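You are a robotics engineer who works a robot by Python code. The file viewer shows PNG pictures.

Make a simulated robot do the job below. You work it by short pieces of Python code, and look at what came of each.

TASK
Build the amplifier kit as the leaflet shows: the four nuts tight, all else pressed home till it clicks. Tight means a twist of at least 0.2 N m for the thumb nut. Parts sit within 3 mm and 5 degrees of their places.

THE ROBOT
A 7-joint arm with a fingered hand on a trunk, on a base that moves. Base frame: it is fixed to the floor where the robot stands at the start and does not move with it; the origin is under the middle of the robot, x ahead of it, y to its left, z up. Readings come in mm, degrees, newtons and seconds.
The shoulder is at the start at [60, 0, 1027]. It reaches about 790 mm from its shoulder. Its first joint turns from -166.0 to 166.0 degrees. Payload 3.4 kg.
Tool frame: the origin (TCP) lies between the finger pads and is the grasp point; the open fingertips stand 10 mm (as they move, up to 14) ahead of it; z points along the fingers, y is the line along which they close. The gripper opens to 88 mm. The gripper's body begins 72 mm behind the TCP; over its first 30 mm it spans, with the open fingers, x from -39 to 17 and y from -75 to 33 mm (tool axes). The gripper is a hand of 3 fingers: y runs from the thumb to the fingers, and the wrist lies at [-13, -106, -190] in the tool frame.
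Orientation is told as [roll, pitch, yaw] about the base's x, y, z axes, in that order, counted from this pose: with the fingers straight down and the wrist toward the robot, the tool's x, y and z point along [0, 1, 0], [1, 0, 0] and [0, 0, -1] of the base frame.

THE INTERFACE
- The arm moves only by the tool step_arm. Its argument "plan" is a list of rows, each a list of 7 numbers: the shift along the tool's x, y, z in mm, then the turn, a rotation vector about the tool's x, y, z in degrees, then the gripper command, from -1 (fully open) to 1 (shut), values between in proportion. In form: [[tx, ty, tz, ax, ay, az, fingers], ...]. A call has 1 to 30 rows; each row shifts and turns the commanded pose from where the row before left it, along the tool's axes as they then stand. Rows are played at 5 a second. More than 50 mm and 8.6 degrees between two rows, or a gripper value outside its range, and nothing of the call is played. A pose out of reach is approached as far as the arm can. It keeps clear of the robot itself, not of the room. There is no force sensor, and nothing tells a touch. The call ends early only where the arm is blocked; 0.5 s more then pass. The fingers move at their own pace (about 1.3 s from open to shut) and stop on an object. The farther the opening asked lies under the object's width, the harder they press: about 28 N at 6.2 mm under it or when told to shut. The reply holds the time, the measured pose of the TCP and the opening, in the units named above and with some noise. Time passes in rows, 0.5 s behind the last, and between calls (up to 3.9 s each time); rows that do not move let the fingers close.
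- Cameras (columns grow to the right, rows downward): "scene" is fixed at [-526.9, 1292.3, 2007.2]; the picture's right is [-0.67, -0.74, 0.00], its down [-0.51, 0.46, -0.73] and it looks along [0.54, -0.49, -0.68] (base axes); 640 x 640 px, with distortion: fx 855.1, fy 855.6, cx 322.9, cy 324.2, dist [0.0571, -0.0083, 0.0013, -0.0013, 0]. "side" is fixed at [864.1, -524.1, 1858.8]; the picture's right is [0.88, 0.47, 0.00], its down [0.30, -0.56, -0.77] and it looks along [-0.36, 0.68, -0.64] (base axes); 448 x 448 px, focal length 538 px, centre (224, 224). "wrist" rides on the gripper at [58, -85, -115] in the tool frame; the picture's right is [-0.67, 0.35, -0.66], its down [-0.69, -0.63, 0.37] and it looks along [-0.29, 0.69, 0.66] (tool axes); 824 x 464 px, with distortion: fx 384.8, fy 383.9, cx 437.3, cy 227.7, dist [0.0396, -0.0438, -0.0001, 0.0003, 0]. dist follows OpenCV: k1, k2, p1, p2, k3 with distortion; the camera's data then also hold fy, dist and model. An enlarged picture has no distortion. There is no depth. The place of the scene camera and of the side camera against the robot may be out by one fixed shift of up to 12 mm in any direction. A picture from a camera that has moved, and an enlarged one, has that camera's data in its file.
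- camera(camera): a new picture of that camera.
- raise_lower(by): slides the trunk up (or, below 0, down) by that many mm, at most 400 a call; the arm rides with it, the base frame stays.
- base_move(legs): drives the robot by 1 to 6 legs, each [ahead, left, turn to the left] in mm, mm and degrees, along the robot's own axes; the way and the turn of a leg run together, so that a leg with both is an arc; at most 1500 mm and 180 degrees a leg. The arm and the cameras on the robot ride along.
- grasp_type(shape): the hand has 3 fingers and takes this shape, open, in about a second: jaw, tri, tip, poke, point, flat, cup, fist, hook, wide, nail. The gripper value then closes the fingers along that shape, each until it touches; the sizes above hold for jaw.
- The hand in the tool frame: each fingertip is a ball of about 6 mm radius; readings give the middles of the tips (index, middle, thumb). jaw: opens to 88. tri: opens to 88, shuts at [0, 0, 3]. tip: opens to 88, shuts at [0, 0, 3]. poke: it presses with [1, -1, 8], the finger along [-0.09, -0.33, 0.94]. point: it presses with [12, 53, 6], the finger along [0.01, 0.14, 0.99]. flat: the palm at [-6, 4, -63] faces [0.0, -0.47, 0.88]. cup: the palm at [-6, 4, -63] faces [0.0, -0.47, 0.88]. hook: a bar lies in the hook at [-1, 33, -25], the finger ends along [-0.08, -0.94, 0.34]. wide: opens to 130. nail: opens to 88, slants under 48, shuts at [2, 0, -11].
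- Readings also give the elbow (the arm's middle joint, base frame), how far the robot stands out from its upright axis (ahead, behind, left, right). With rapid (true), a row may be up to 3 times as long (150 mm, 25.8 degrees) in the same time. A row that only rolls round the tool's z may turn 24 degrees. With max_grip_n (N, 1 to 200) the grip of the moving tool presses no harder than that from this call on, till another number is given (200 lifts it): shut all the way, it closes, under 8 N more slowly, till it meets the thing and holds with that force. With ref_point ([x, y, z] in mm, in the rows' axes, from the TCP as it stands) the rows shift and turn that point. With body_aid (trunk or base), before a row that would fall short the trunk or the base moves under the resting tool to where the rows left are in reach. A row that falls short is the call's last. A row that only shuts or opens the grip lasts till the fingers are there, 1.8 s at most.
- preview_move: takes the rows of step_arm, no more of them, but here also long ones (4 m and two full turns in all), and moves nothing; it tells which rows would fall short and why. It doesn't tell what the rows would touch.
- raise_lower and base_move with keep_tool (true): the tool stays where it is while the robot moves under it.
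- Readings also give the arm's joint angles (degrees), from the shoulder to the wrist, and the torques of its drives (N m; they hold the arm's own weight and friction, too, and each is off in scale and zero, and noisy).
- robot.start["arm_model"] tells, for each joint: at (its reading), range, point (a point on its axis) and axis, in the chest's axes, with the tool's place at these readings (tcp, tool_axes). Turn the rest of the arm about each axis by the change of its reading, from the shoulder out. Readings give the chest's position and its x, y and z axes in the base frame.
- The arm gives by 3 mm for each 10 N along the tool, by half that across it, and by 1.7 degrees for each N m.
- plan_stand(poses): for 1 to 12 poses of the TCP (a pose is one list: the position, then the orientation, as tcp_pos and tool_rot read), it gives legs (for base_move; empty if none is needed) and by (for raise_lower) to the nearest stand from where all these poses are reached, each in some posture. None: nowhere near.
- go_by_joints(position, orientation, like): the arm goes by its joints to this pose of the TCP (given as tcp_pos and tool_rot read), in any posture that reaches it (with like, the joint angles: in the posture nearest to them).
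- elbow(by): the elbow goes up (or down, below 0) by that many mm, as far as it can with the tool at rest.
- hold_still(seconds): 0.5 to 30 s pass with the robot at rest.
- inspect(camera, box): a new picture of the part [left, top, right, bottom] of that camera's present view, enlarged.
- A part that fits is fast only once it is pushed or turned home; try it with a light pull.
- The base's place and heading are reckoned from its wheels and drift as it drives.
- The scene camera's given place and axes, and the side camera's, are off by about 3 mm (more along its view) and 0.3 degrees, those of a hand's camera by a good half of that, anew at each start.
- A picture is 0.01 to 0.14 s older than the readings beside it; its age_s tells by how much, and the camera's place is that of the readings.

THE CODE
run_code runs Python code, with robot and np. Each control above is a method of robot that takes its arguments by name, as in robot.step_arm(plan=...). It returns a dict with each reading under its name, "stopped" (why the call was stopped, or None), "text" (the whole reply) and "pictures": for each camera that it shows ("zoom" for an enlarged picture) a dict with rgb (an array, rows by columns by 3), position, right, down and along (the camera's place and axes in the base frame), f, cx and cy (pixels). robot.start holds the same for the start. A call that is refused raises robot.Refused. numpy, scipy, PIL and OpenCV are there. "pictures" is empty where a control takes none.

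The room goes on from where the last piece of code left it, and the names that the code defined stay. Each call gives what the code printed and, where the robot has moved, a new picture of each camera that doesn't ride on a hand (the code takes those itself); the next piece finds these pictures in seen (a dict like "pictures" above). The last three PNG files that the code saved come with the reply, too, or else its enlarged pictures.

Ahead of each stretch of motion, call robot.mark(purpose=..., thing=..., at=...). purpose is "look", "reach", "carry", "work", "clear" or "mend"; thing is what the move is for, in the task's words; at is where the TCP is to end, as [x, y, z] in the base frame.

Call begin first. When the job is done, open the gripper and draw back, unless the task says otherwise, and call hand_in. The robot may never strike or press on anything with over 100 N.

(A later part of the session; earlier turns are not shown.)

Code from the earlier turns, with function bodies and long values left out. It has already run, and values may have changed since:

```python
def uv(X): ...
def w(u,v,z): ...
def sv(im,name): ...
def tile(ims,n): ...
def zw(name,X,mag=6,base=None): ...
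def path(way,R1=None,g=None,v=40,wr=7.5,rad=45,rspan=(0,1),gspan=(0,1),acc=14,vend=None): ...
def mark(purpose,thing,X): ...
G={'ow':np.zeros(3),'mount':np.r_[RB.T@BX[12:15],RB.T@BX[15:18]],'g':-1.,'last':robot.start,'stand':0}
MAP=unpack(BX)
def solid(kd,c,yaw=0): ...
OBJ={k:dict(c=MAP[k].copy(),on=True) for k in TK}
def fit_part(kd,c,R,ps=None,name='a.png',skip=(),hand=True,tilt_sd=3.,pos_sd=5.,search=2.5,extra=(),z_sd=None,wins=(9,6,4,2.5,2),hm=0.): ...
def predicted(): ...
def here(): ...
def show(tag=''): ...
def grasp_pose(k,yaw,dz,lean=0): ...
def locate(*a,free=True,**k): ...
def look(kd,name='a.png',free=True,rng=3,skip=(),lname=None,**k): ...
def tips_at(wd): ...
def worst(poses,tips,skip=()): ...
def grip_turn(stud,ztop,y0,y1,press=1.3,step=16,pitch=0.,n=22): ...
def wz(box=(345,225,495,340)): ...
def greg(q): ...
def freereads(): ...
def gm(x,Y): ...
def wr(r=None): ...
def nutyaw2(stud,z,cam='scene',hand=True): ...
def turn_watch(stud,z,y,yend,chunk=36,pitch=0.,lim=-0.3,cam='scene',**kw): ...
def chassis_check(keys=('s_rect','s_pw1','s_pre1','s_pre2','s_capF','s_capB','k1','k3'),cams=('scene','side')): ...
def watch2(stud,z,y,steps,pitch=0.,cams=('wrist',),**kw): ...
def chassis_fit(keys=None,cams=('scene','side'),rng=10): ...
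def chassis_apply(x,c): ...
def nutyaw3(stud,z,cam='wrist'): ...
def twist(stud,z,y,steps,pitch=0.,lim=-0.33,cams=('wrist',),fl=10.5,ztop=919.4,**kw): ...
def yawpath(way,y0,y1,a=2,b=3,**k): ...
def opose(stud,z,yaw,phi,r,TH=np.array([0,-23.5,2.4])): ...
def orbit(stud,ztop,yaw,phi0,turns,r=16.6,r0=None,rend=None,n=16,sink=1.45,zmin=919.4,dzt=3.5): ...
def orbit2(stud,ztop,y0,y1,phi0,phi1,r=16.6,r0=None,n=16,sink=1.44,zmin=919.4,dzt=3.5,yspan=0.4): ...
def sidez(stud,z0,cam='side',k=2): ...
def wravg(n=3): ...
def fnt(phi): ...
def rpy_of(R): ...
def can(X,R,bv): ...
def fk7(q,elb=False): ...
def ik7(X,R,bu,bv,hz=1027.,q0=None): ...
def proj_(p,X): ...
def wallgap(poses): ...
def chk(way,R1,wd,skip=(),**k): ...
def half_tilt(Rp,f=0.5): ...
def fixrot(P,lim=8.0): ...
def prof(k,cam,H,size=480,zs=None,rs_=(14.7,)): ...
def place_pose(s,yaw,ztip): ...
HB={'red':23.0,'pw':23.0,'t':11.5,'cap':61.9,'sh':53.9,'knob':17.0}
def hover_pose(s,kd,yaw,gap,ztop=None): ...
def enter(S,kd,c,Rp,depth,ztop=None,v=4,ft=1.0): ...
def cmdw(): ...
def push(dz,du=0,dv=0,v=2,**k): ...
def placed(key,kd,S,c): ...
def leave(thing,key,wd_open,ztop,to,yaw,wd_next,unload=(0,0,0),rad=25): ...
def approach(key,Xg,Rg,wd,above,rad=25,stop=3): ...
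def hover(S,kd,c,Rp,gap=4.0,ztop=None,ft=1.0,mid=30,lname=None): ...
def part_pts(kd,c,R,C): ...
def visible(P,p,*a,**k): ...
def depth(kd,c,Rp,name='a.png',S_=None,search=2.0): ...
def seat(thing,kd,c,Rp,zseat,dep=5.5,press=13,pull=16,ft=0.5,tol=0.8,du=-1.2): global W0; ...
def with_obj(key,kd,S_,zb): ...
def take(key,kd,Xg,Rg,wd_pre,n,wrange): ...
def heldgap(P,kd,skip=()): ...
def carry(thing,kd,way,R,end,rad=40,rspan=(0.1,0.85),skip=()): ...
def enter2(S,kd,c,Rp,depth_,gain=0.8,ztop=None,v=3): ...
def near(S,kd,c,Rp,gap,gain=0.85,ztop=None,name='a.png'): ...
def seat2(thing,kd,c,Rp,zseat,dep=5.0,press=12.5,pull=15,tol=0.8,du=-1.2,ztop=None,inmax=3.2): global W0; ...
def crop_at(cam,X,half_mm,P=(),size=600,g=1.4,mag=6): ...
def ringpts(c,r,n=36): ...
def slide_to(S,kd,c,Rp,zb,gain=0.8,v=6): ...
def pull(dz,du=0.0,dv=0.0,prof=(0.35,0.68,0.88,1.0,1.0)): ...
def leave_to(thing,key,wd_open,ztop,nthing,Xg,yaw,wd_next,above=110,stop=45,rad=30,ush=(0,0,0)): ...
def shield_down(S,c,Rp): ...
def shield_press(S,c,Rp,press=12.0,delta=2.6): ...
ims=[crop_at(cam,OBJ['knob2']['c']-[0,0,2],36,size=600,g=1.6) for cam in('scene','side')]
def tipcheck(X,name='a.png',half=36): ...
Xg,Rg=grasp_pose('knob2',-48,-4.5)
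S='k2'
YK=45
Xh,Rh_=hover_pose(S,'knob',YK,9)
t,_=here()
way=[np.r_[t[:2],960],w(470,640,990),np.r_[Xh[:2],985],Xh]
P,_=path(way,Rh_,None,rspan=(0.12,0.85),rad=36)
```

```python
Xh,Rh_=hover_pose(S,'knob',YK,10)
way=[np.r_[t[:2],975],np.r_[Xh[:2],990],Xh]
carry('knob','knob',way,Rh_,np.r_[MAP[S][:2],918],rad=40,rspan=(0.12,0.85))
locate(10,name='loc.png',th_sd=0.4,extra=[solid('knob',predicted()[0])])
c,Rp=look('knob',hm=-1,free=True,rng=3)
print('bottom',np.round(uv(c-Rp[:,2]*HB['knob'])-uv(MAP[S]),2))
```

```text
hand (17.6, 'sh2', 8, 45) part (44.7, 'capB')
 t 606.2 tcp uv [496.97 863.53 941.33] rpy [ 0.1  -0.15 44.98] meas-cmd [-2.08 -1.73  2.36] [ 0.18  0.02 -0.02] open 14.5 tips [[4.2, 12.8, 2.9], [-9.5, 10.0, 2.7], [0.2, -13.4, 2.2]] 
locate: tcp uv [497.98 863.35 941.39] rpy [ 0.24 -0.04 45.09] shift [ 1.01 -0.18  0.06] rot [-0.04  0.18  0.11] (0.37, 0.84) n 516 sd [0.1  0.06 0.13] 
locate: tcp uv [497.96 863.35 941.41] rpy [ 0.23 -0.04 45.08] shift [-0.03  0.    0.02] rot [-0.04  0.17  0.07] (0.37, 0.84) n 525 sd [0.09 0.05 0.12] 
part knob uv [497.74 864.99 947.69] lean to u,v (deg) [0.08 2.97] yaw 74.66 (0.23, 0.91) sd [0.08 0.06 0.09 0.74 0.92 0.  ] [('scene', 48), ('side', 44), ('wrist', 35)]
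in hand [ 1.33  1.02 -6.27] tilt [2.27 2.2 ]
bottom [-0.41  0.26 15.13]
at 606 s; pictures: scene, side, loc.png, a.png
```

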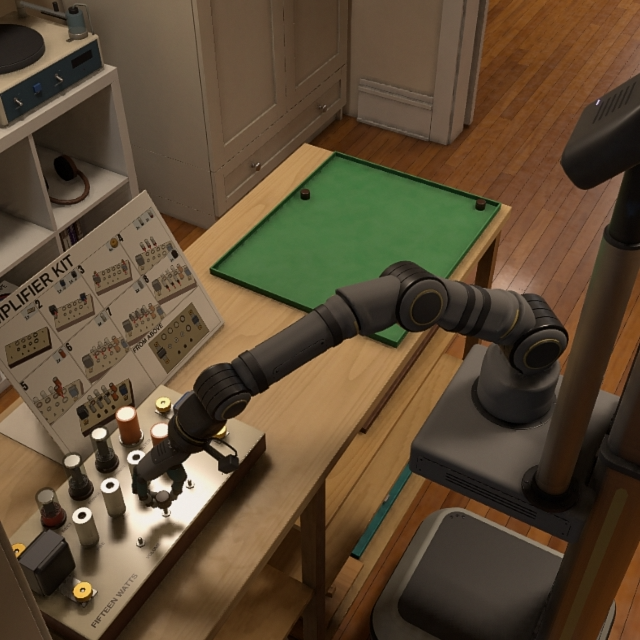

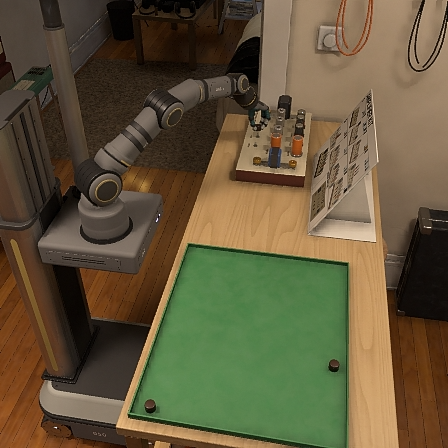

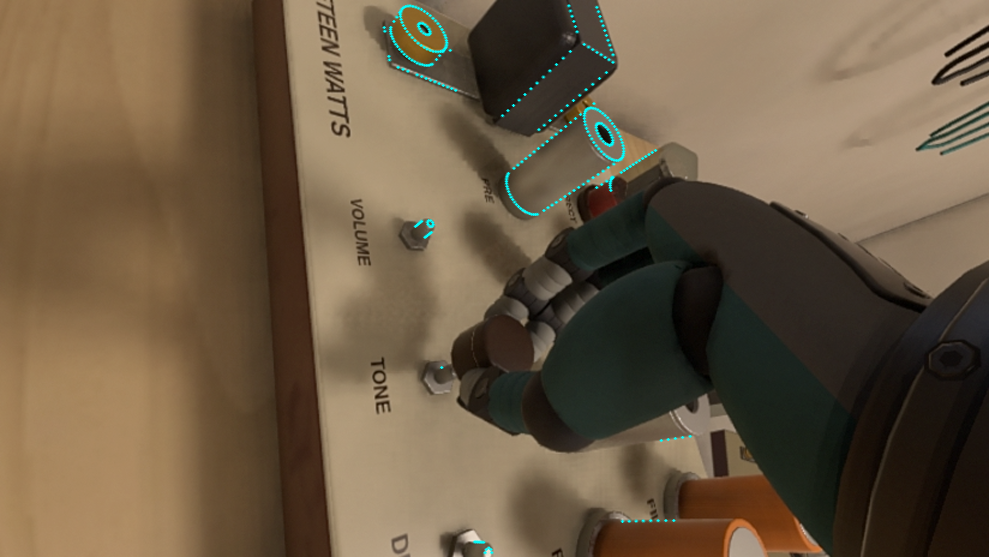

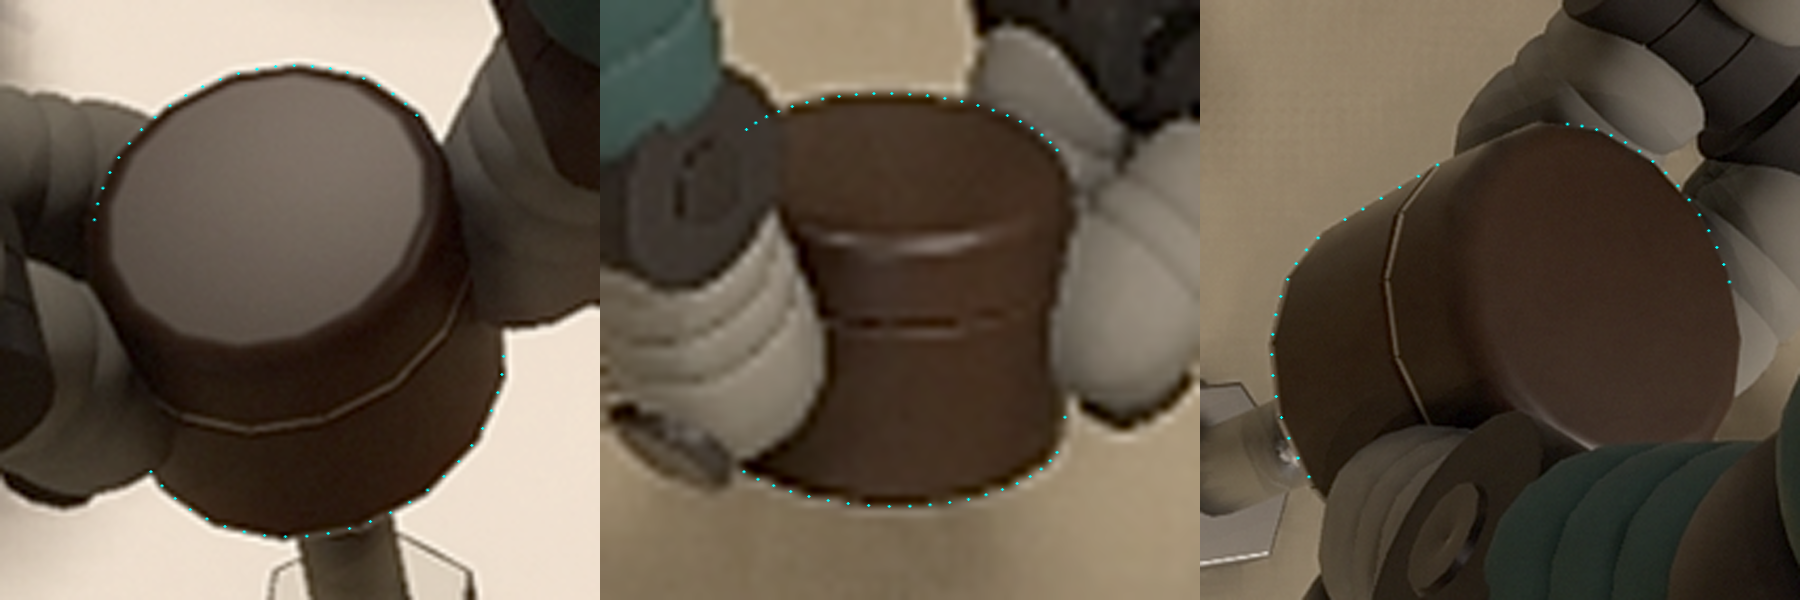

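```python
try: print(chassis_fit(2))
except Exception as ex: print('fit',ex)
def shaftpts(s):
    return [MAP[s]+np.array([2.94*np.cos(a),2.94*np.sin(a),z]) for z in(-2.5,-11.2) for a in np.linspace(0,2*np.pi,20,endpoint=False)]+[MAP[s]]
ims=[crop_at(cam,MAP[s]-[0,0,5],10,P=shaftpts(s),size=450,g=1.2) for cam in('scene','side') for s in('k1','k2','k3')]
sv(tile(ims,3),'b.png')
```

```text
fit 'int' object is not iterable
at 606 s; pictures: b.png
```

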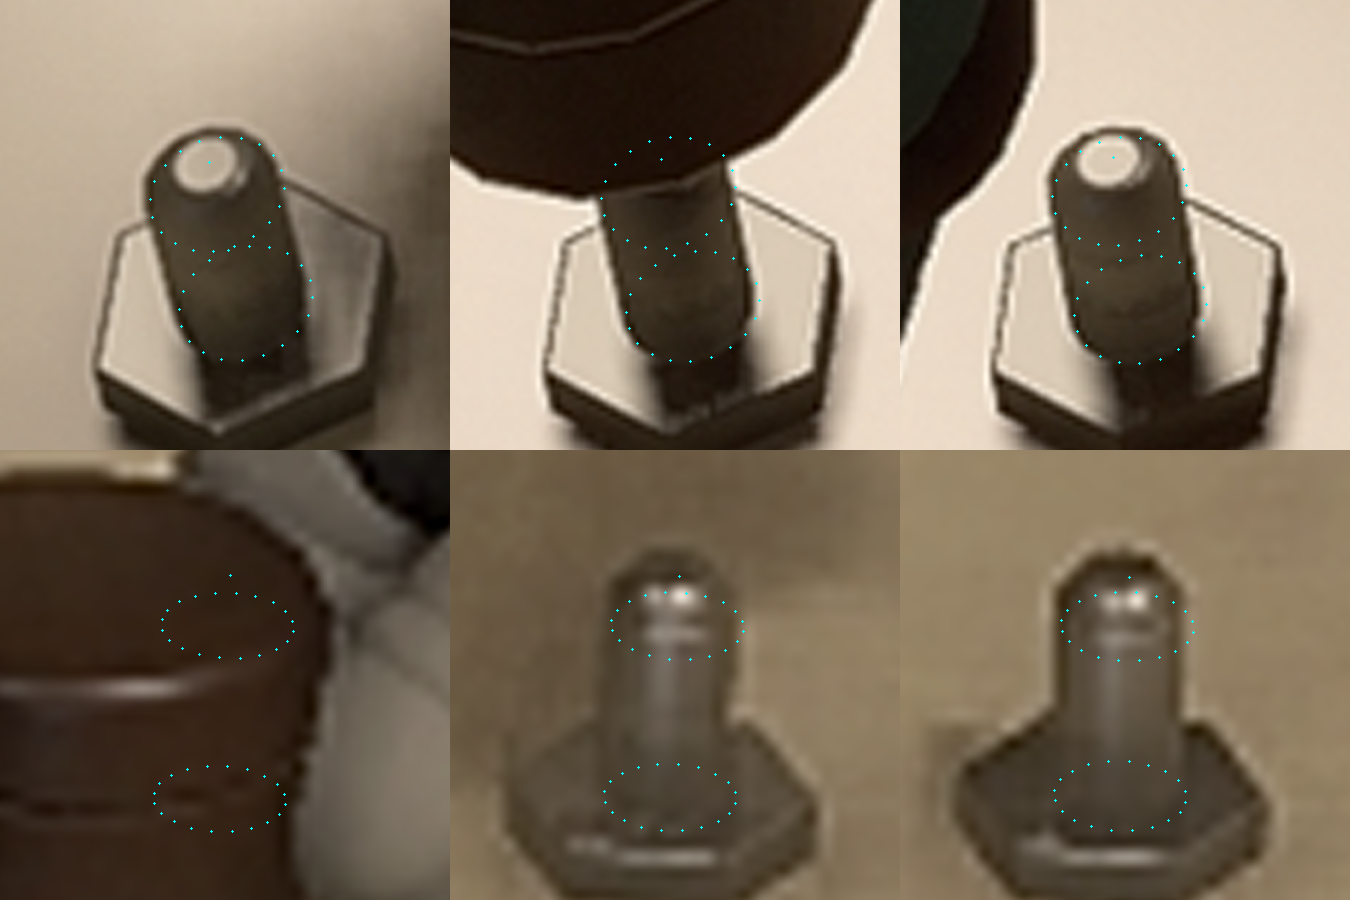

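```python
W0=wr()*np.array([1,1,1,0,0,0])
c,Rp=hover(S,'knob',c,Rp,gap=2.5,ft=0.8)
print('F',(wr()-W0)[:3]); show()
```

```text
way (1, (19.8, 'sh2', 8, 45))
locate: tcp uv [497.52 862.52 929.6 ] rpy [ 1.51 -1.6  45.04] shift [-0.    0.02  0.62] rot [-0.02  0.12  0.05] (0.45, 0.82) n 472 sd [0.11 0.09 0.15] 
part knob uv [497.49 863.81 936.07] lean to u,v (deg) [1.35 0.72] yaw 74.67 (0.21, 0.87) sd [0.09 0.07 0.09 0.77 0.96 0.  ] [('scene', 48), ('side', 44), ('wrist', 35)]
in hand [ 1.1   1.08 -6.41] tilt [1.06 3.06]
bottom [-1.03 -0.25  3.5 ]
F [-0.02 -0.18  0.18]
 t 606.9 tcp uv [497.52 862.52 929.6 ] rpy [ 1.51 -1.6  45.04] meas-cmd [0. 0. 0.] [-0.15 -0.13 -0.02] open 14.5 tips [[4.2, 12.8, 2.9], [-9.5, 10.0, 2.7], [0.2, -13.4, 2.2]]
at 607 s; pictures: scene, side, a.png
```

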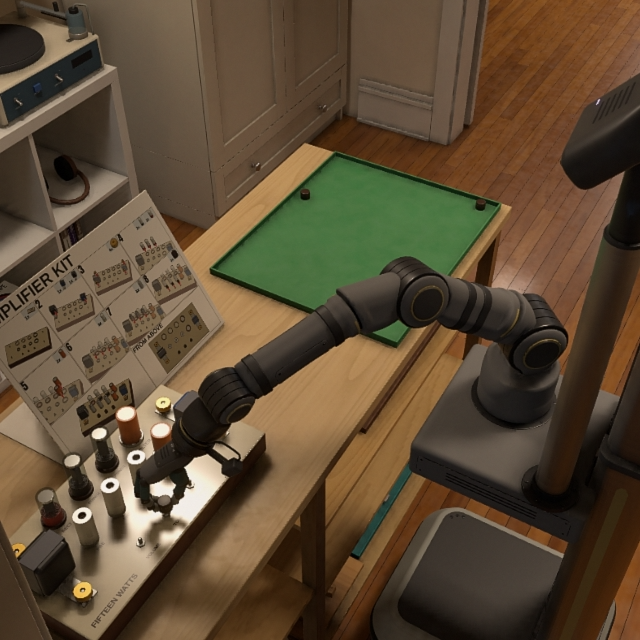

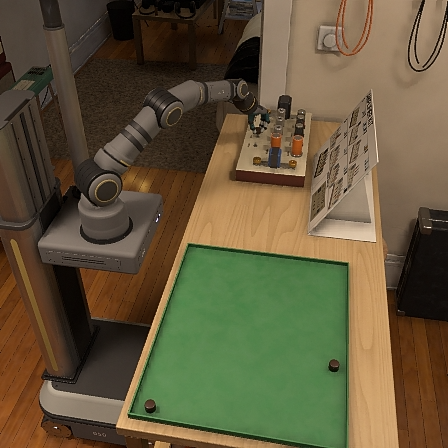

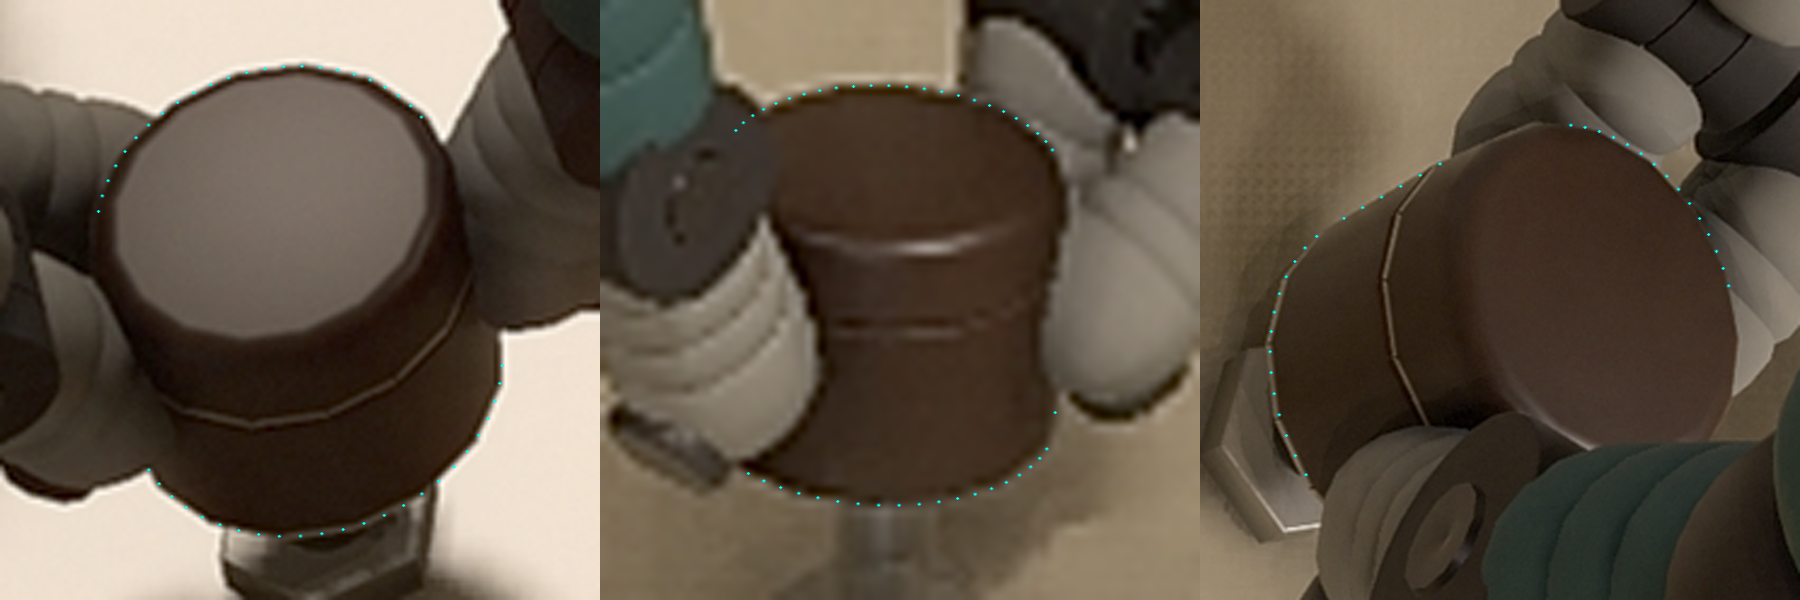

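```python
enter2(S,'knob',c,Rp,5.0,gain=0.8,v=2.5)
show(); print('F',(wr()-W0)[:3])
c,Rp=depth('knob',np.r_[MAP[S][:2],MAP[S][2]-4+HB['knob']],Rp,search=4)
print('top-cmd',c[2]-cmdw()[0][2])
```

```text
t 608.0 tcp uv [500.05 863.14 920.62] rpy [ 1.44 -1.62 44.99] meas-cmd [ 1.71  0.44 -0.48] [-0.18 -0.08 -0.03] open 14.9 tips [[4.2, 12.8, 2.9], [-9.5, 10.0, 2.7], [0.2, -13.4, 2.2]] 
F [ 0.63  0.97 -0.75]
bottom 910.28 off [0.8 0.6] lean [1.5 1.7] in hand [ 1.2  1.1 -6.5] cmd-true [-0.7 -0.3  0.4] F [ 0.6  1.  -0.7] open 14.9 (0.33, 0.95)
top-cmd 6.181164503321952
at 608 s; pictures: scene, side, a.png
```

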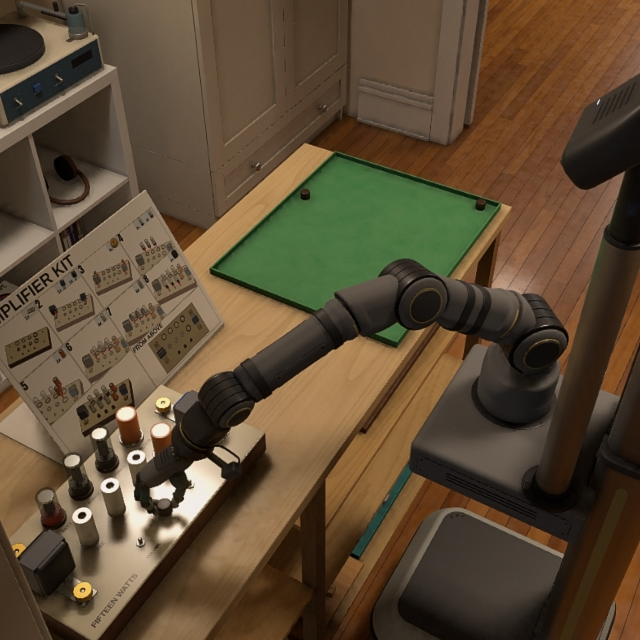

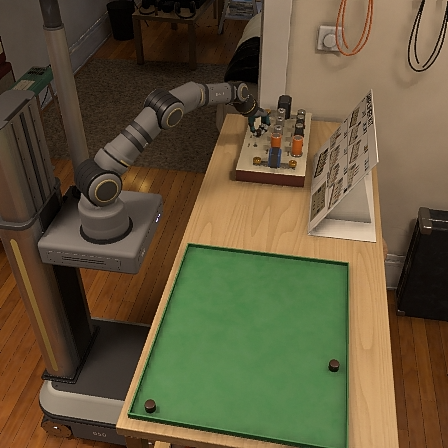

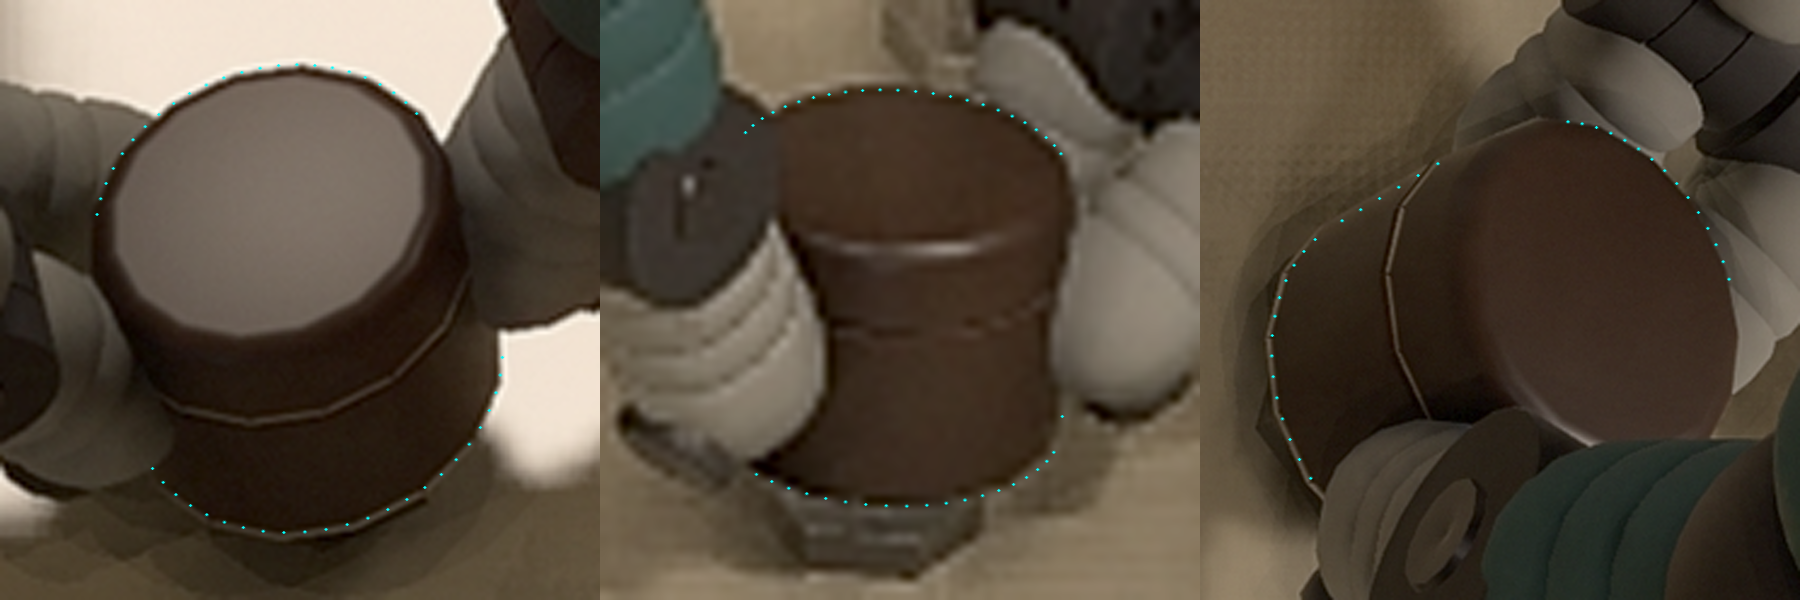

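```python
push(-5.8,du=-0.5,dv=-0.3,v=2.5); show()
c,Rp=depth('knob',np.r_[MAP[S][:2],905.3+HB['knob']],Rp,search=3)
print('top-cmd',c[2]-cmdw()[0][2])
```

```text
t 608.8 tcp uv [499.35 862.39 915.86] rpy [ 1.51 -1.77 44.97] meas-cmd [ 1.51 -0.01  0.56] [-0.01 -0.08 -0.05] open 14.9 tips [[4.2, 12.8, 2.9], [-9.5, 10.0, 2.7], [0.2, -13.4, 2.2]] 
bottom 906.14 off [1.3 0.3] lean [5.9 0.1] in hand [ 0.7  1.2 -7.2] cmd-true [-1.2 -0.7 -0.6] F [-0.9 -0.5 -2. ] open 14.9 (0.39, 0.9)
top-cmd 7.83281644766339
at 609 s; pictures: scene, side, a.png
```

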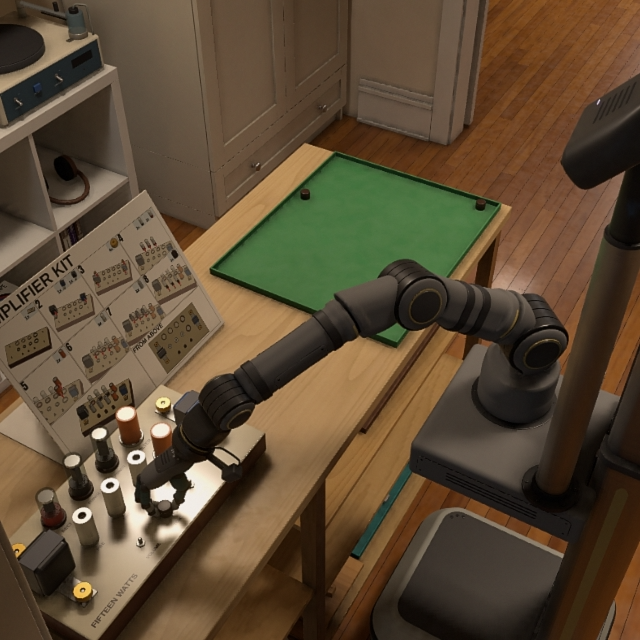

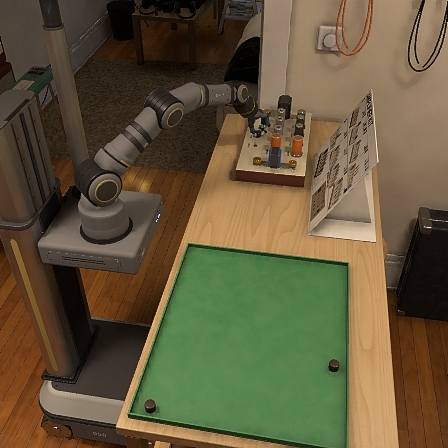

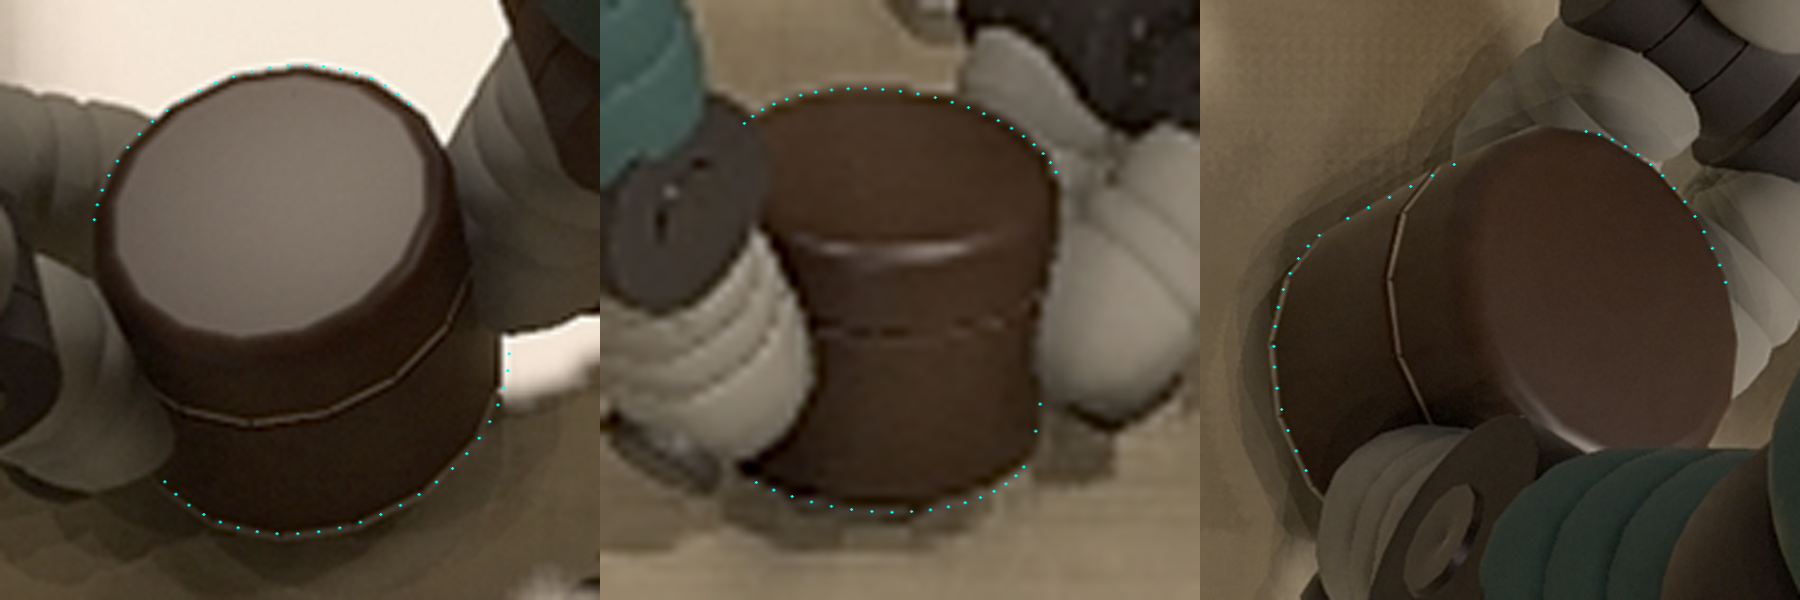

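```python
def ksnap(S):
    X=np.r_[MAP[S][:2],914.0]
    return [crop_at(cam,X,18,size=600,g=1.8) for cam in('scene','side')]
def kfit(S,zb,name='b.png'):
    import io,contextlib
    with contextlib.redirect_stdout(io.StringIO()):
        c0=np.r_[MAP[S][:2],zb+HB['knob']]
        locate(2,extra=[solid('knob',c0)],free=False,name=None)
        c,Rp=fit_part('knob',c0,np.eye(3),name=name,hm=-1,search=2,tilt_sd=0.5,wins=(6,4,2.5,2,2))[:2]
    t,Rh=G['true'][1:]
    print('bottom %.2f'%(c[2]-HB['knob']),'off',np.round((uv(c)-uv(MAP[S]))[:2],1),'lean',np.round(np.degrees(uv(Rp[:,2]+w(0,0,0))[:2]),1),'in hand',np.round(Rh.T@(c-t),1),'cmd-true',np.round(uv(cmdw()[0])-uv(t),1),'F',np.round((wr()-W0)[:3],1),'top-cmd %.2f'%(c[2]-cmdw()[0][2]),G['fitst'])
    return c,Rp
c,Rp=kfit(S,906,None); d0=c[2]-cmdw()[0][2]
A=ksnap(S)
mark('work','knob',here()[0]-[0,0,2])
push(-11.5,du=-1.0,dv=-0.8,v=3,max_grip_n=21); show()
c,Rp=kfit(S,905.2)
B=ksnap(S)
def lines(im):
    im=im.copy()
    for y in range(0,600,50): im[y,::4]=(0,255,255)
    for x in range(0,600,50): im[::4,x]=(0,255,255)
    return im
sv(tile([lines(A[0]),lines(B[0]),lines(A[1]),lines(B[1])],2),'a.png')
```

```text
bottom 906.14 off [1.3 0.3] lean [6.3 0.1] in hand [ 0.7  1.3 -7.2] cmd-true [-1.2 -0.7 -0.6] F [-0.9 -0.5 -2. ] top-cmd 7.83 (0.42, 0.9)
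 t 610.1 tcp uv [499.99 862.29 914.48] rpy [ 1.51 -2.42 44.99] meas-cmd [ 3.14  0.69 10.68] [ 0.57 -0.37 -0.03] open 14.9 tips [[4.5, 13.1, 3.0], [-8.9, 11.1, 1.6], [0.2, -13.4, 2.2]] 
bottom 905.45 off [-0.1  0.2] lean [-0.1 -0.1] in hand [ 1.5  0.6 -8.7] cmd-true [-1.9 -1.3 -9.8] F [ -3.3  -3.9 -14.7] top-cmd 18.65 (0.26, 0.98)
at 610 s; pictures: scene, side, b.png, a.png
```

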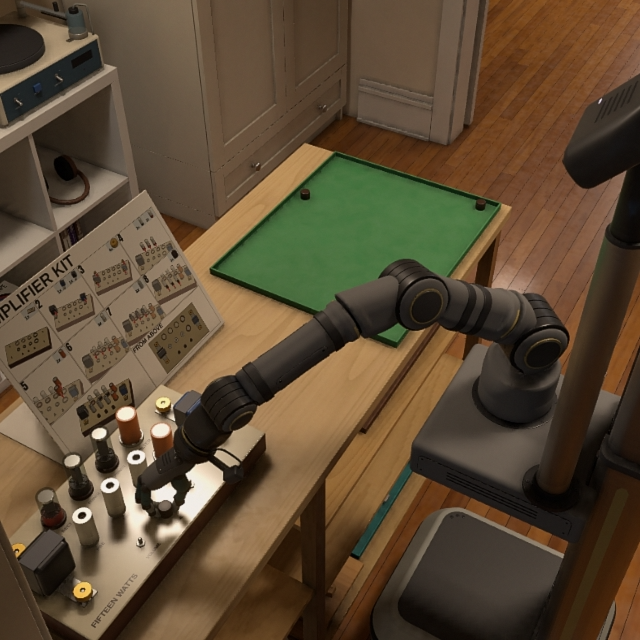

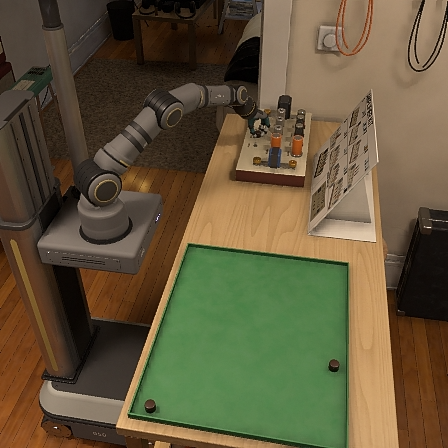

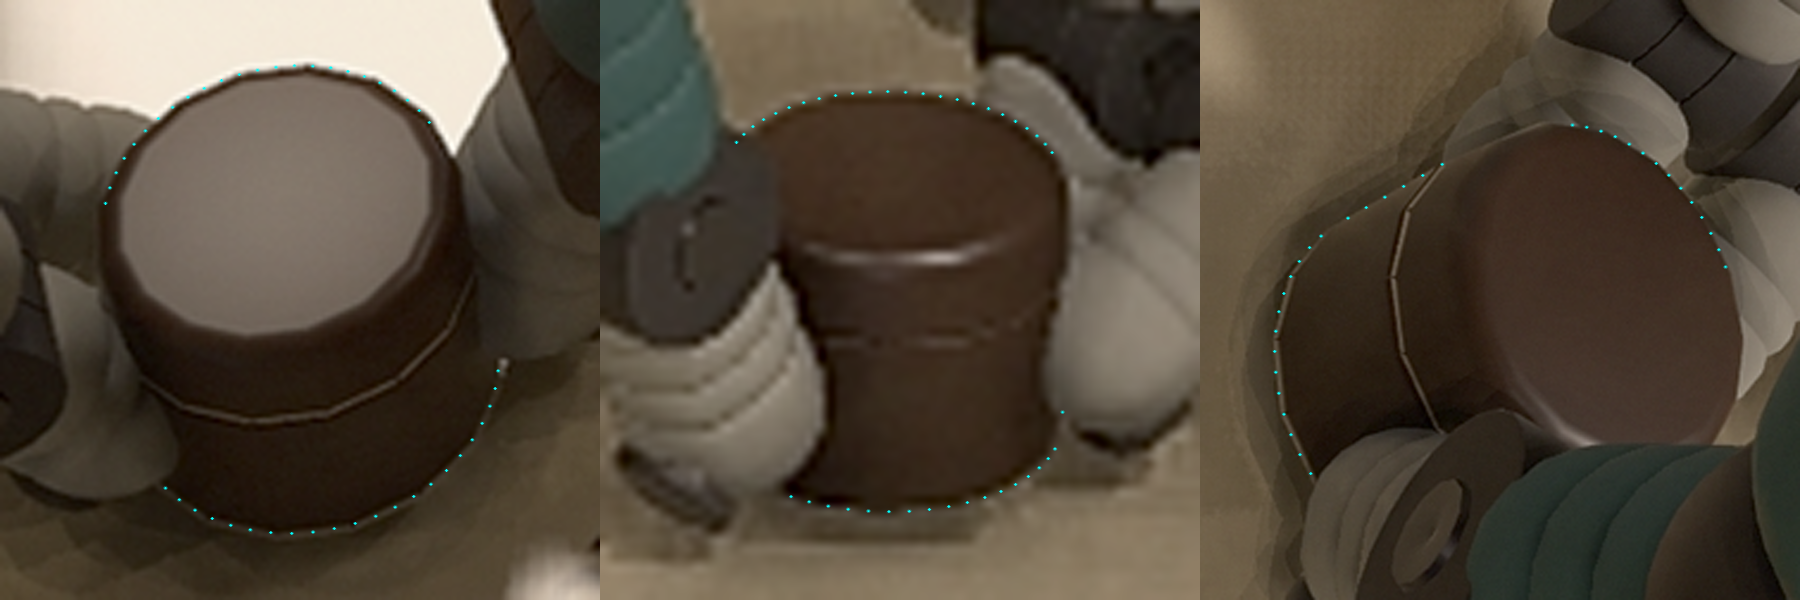

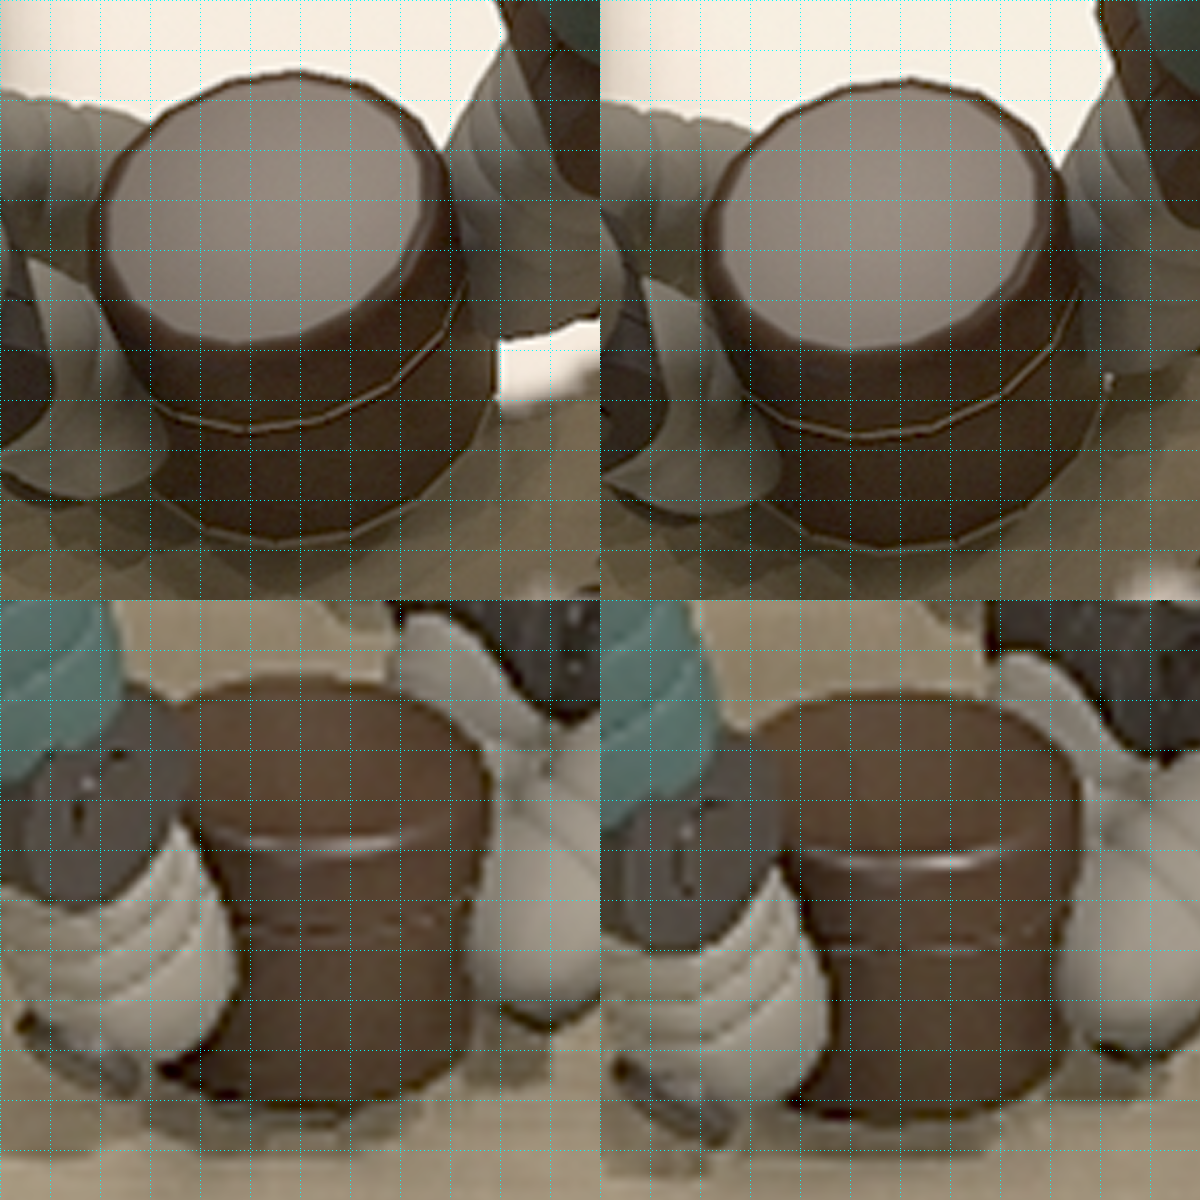

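```python
d1=c[2]-cmdw()[0][2]
pull(d1-(d0-2.3),du=1.2,dv=1.0); show()
c,Rp=kfit(S,905.4,'c.png')
C_=ksnap(S); sv(tile([lines(B[0]),lines(C_[0]),lines(B[1]),lines(C_[1])],2),'a.png')
```

```text
t 611.5 tcp uv [498.87 863.16 915.2 ] rpy [ 1.4  -1.5  45.07] meas-cmd [ 0.83  0.55 -1.72] [-0.3  -0.06  0.04] open 14.6 tips [[3.2, 12.8, 3.3], [-10.0, 10.3, 1.8], [0.3, -13.7, 1.9]] 
bottom 905.48 off [-0.1  0.2] lean [ 0.  -0.1] in hand [ 0.8  0.2 -7.6] cmd-true [-0.4 -1.   2.1] F [2.6 3.  0.3] top-cmd 5.56 (0.26, 0.96)
at 611 s; pictures: scene, side, c.png, a.png
```

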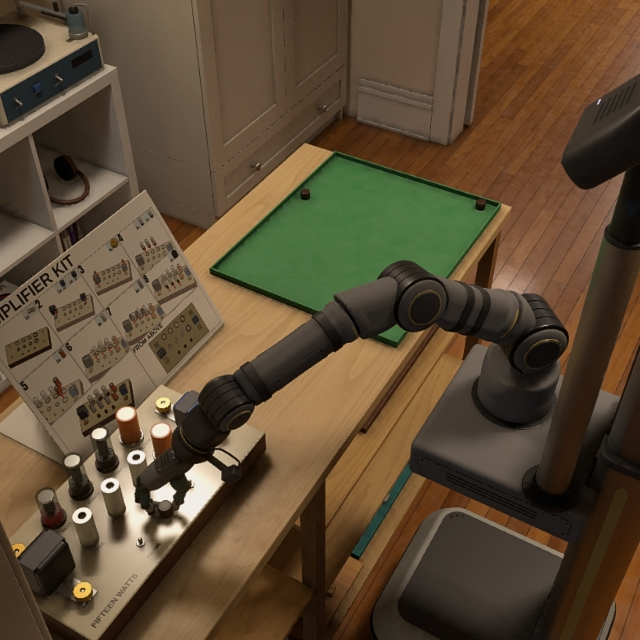

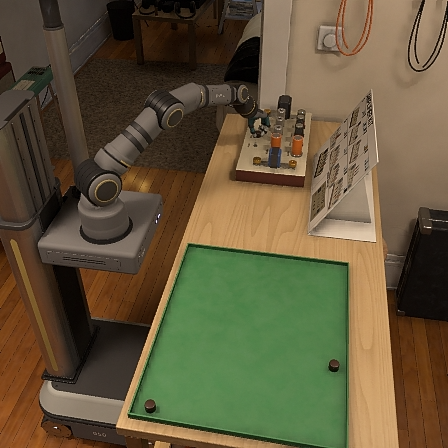

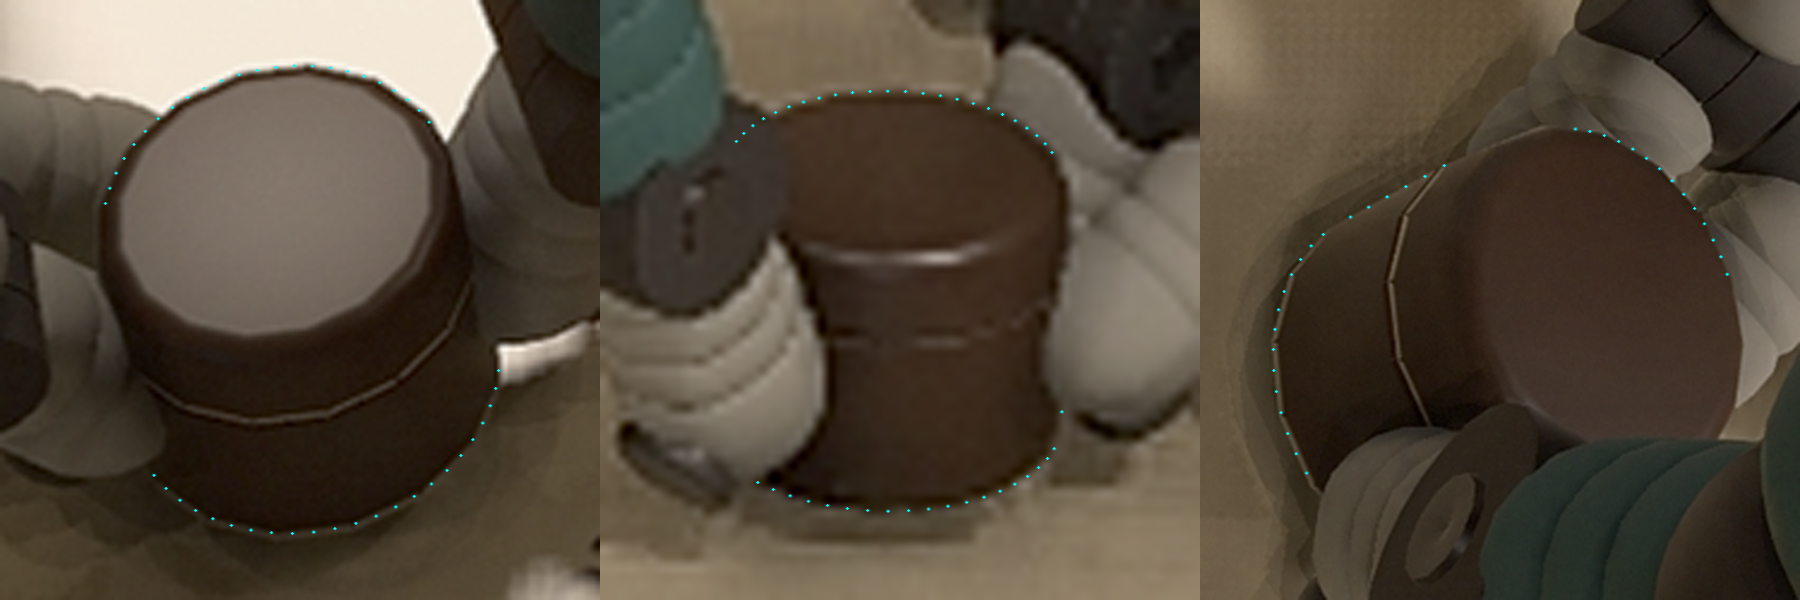

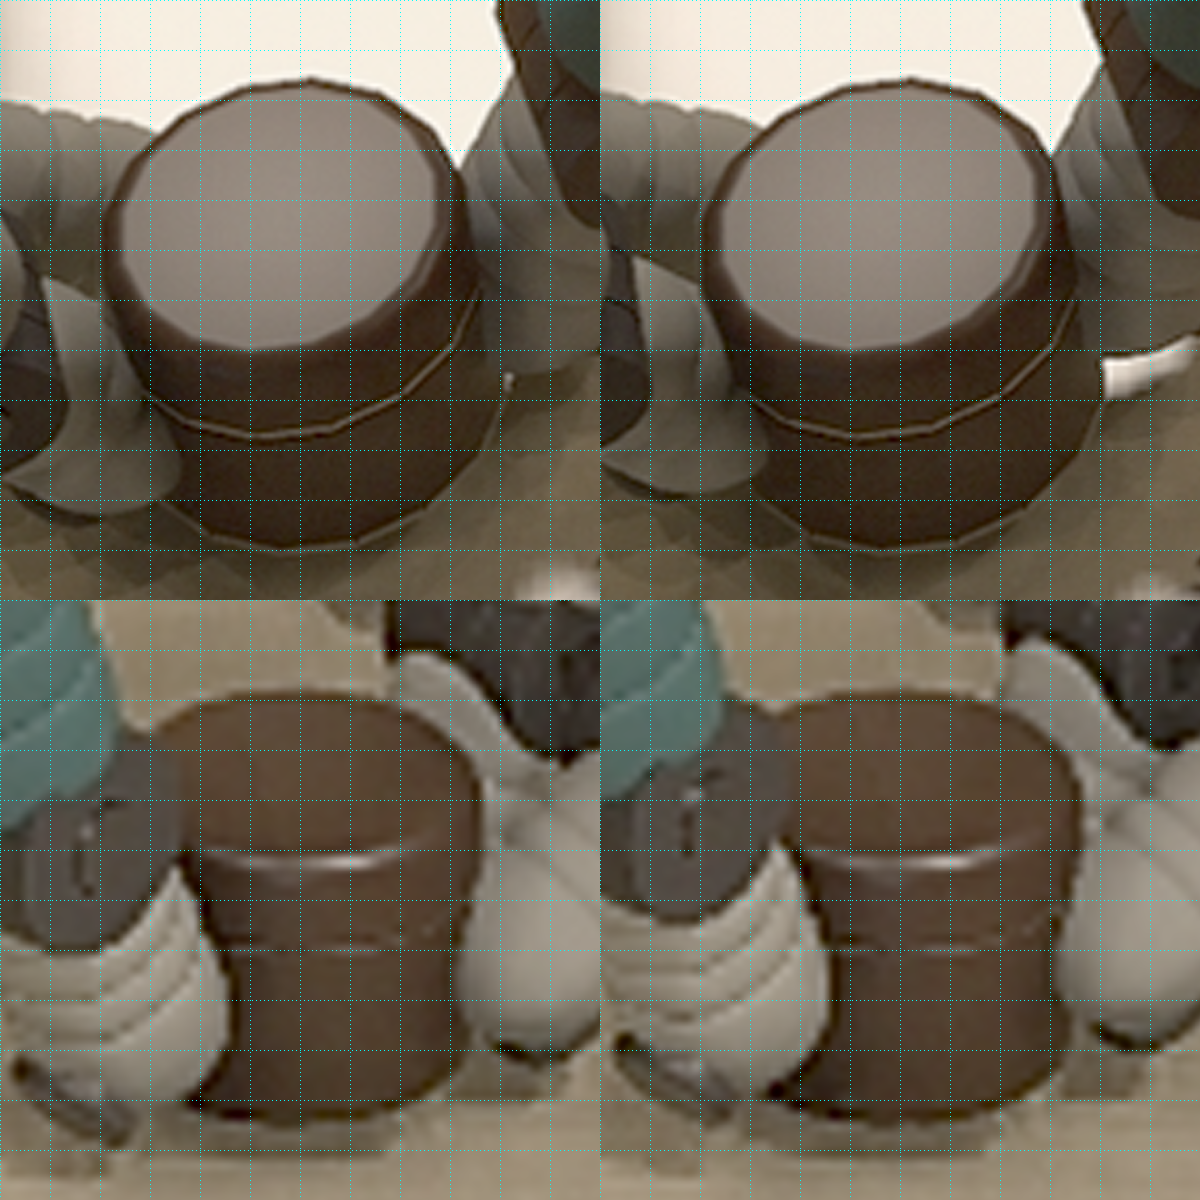

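```python
pull(1.3,du=-0.2,dv=-0.2,prof=(1.0,1.0)); show()
c,Rp=kfit(S,905.4,'c.png')
```

```text
t 612.0 tcp uv [498.88 863.01 915.37] rpy [ 1.42 -1.49 45.09] meas-cmd [ 1.04  0.6  -2.85] [-0.3  -0.04  0.06] open 14.6 tips [[3.2, 12.8, 3.3], [-10.0, 10.3, 1.8], [-0.3, -13.6, 3.0]] 
bottom 905.48 off [-0.1  0.2] lean [ 0.1 -0.1] in hand [ 0.8  0.3 -7.5] cmd-true [-0.5 -1.1  3.3] F [2.4 0.3 2.2] top-cmd 4.27 (0.29, 0.96)
at 612 s; pictures: scene, side, c.png
```

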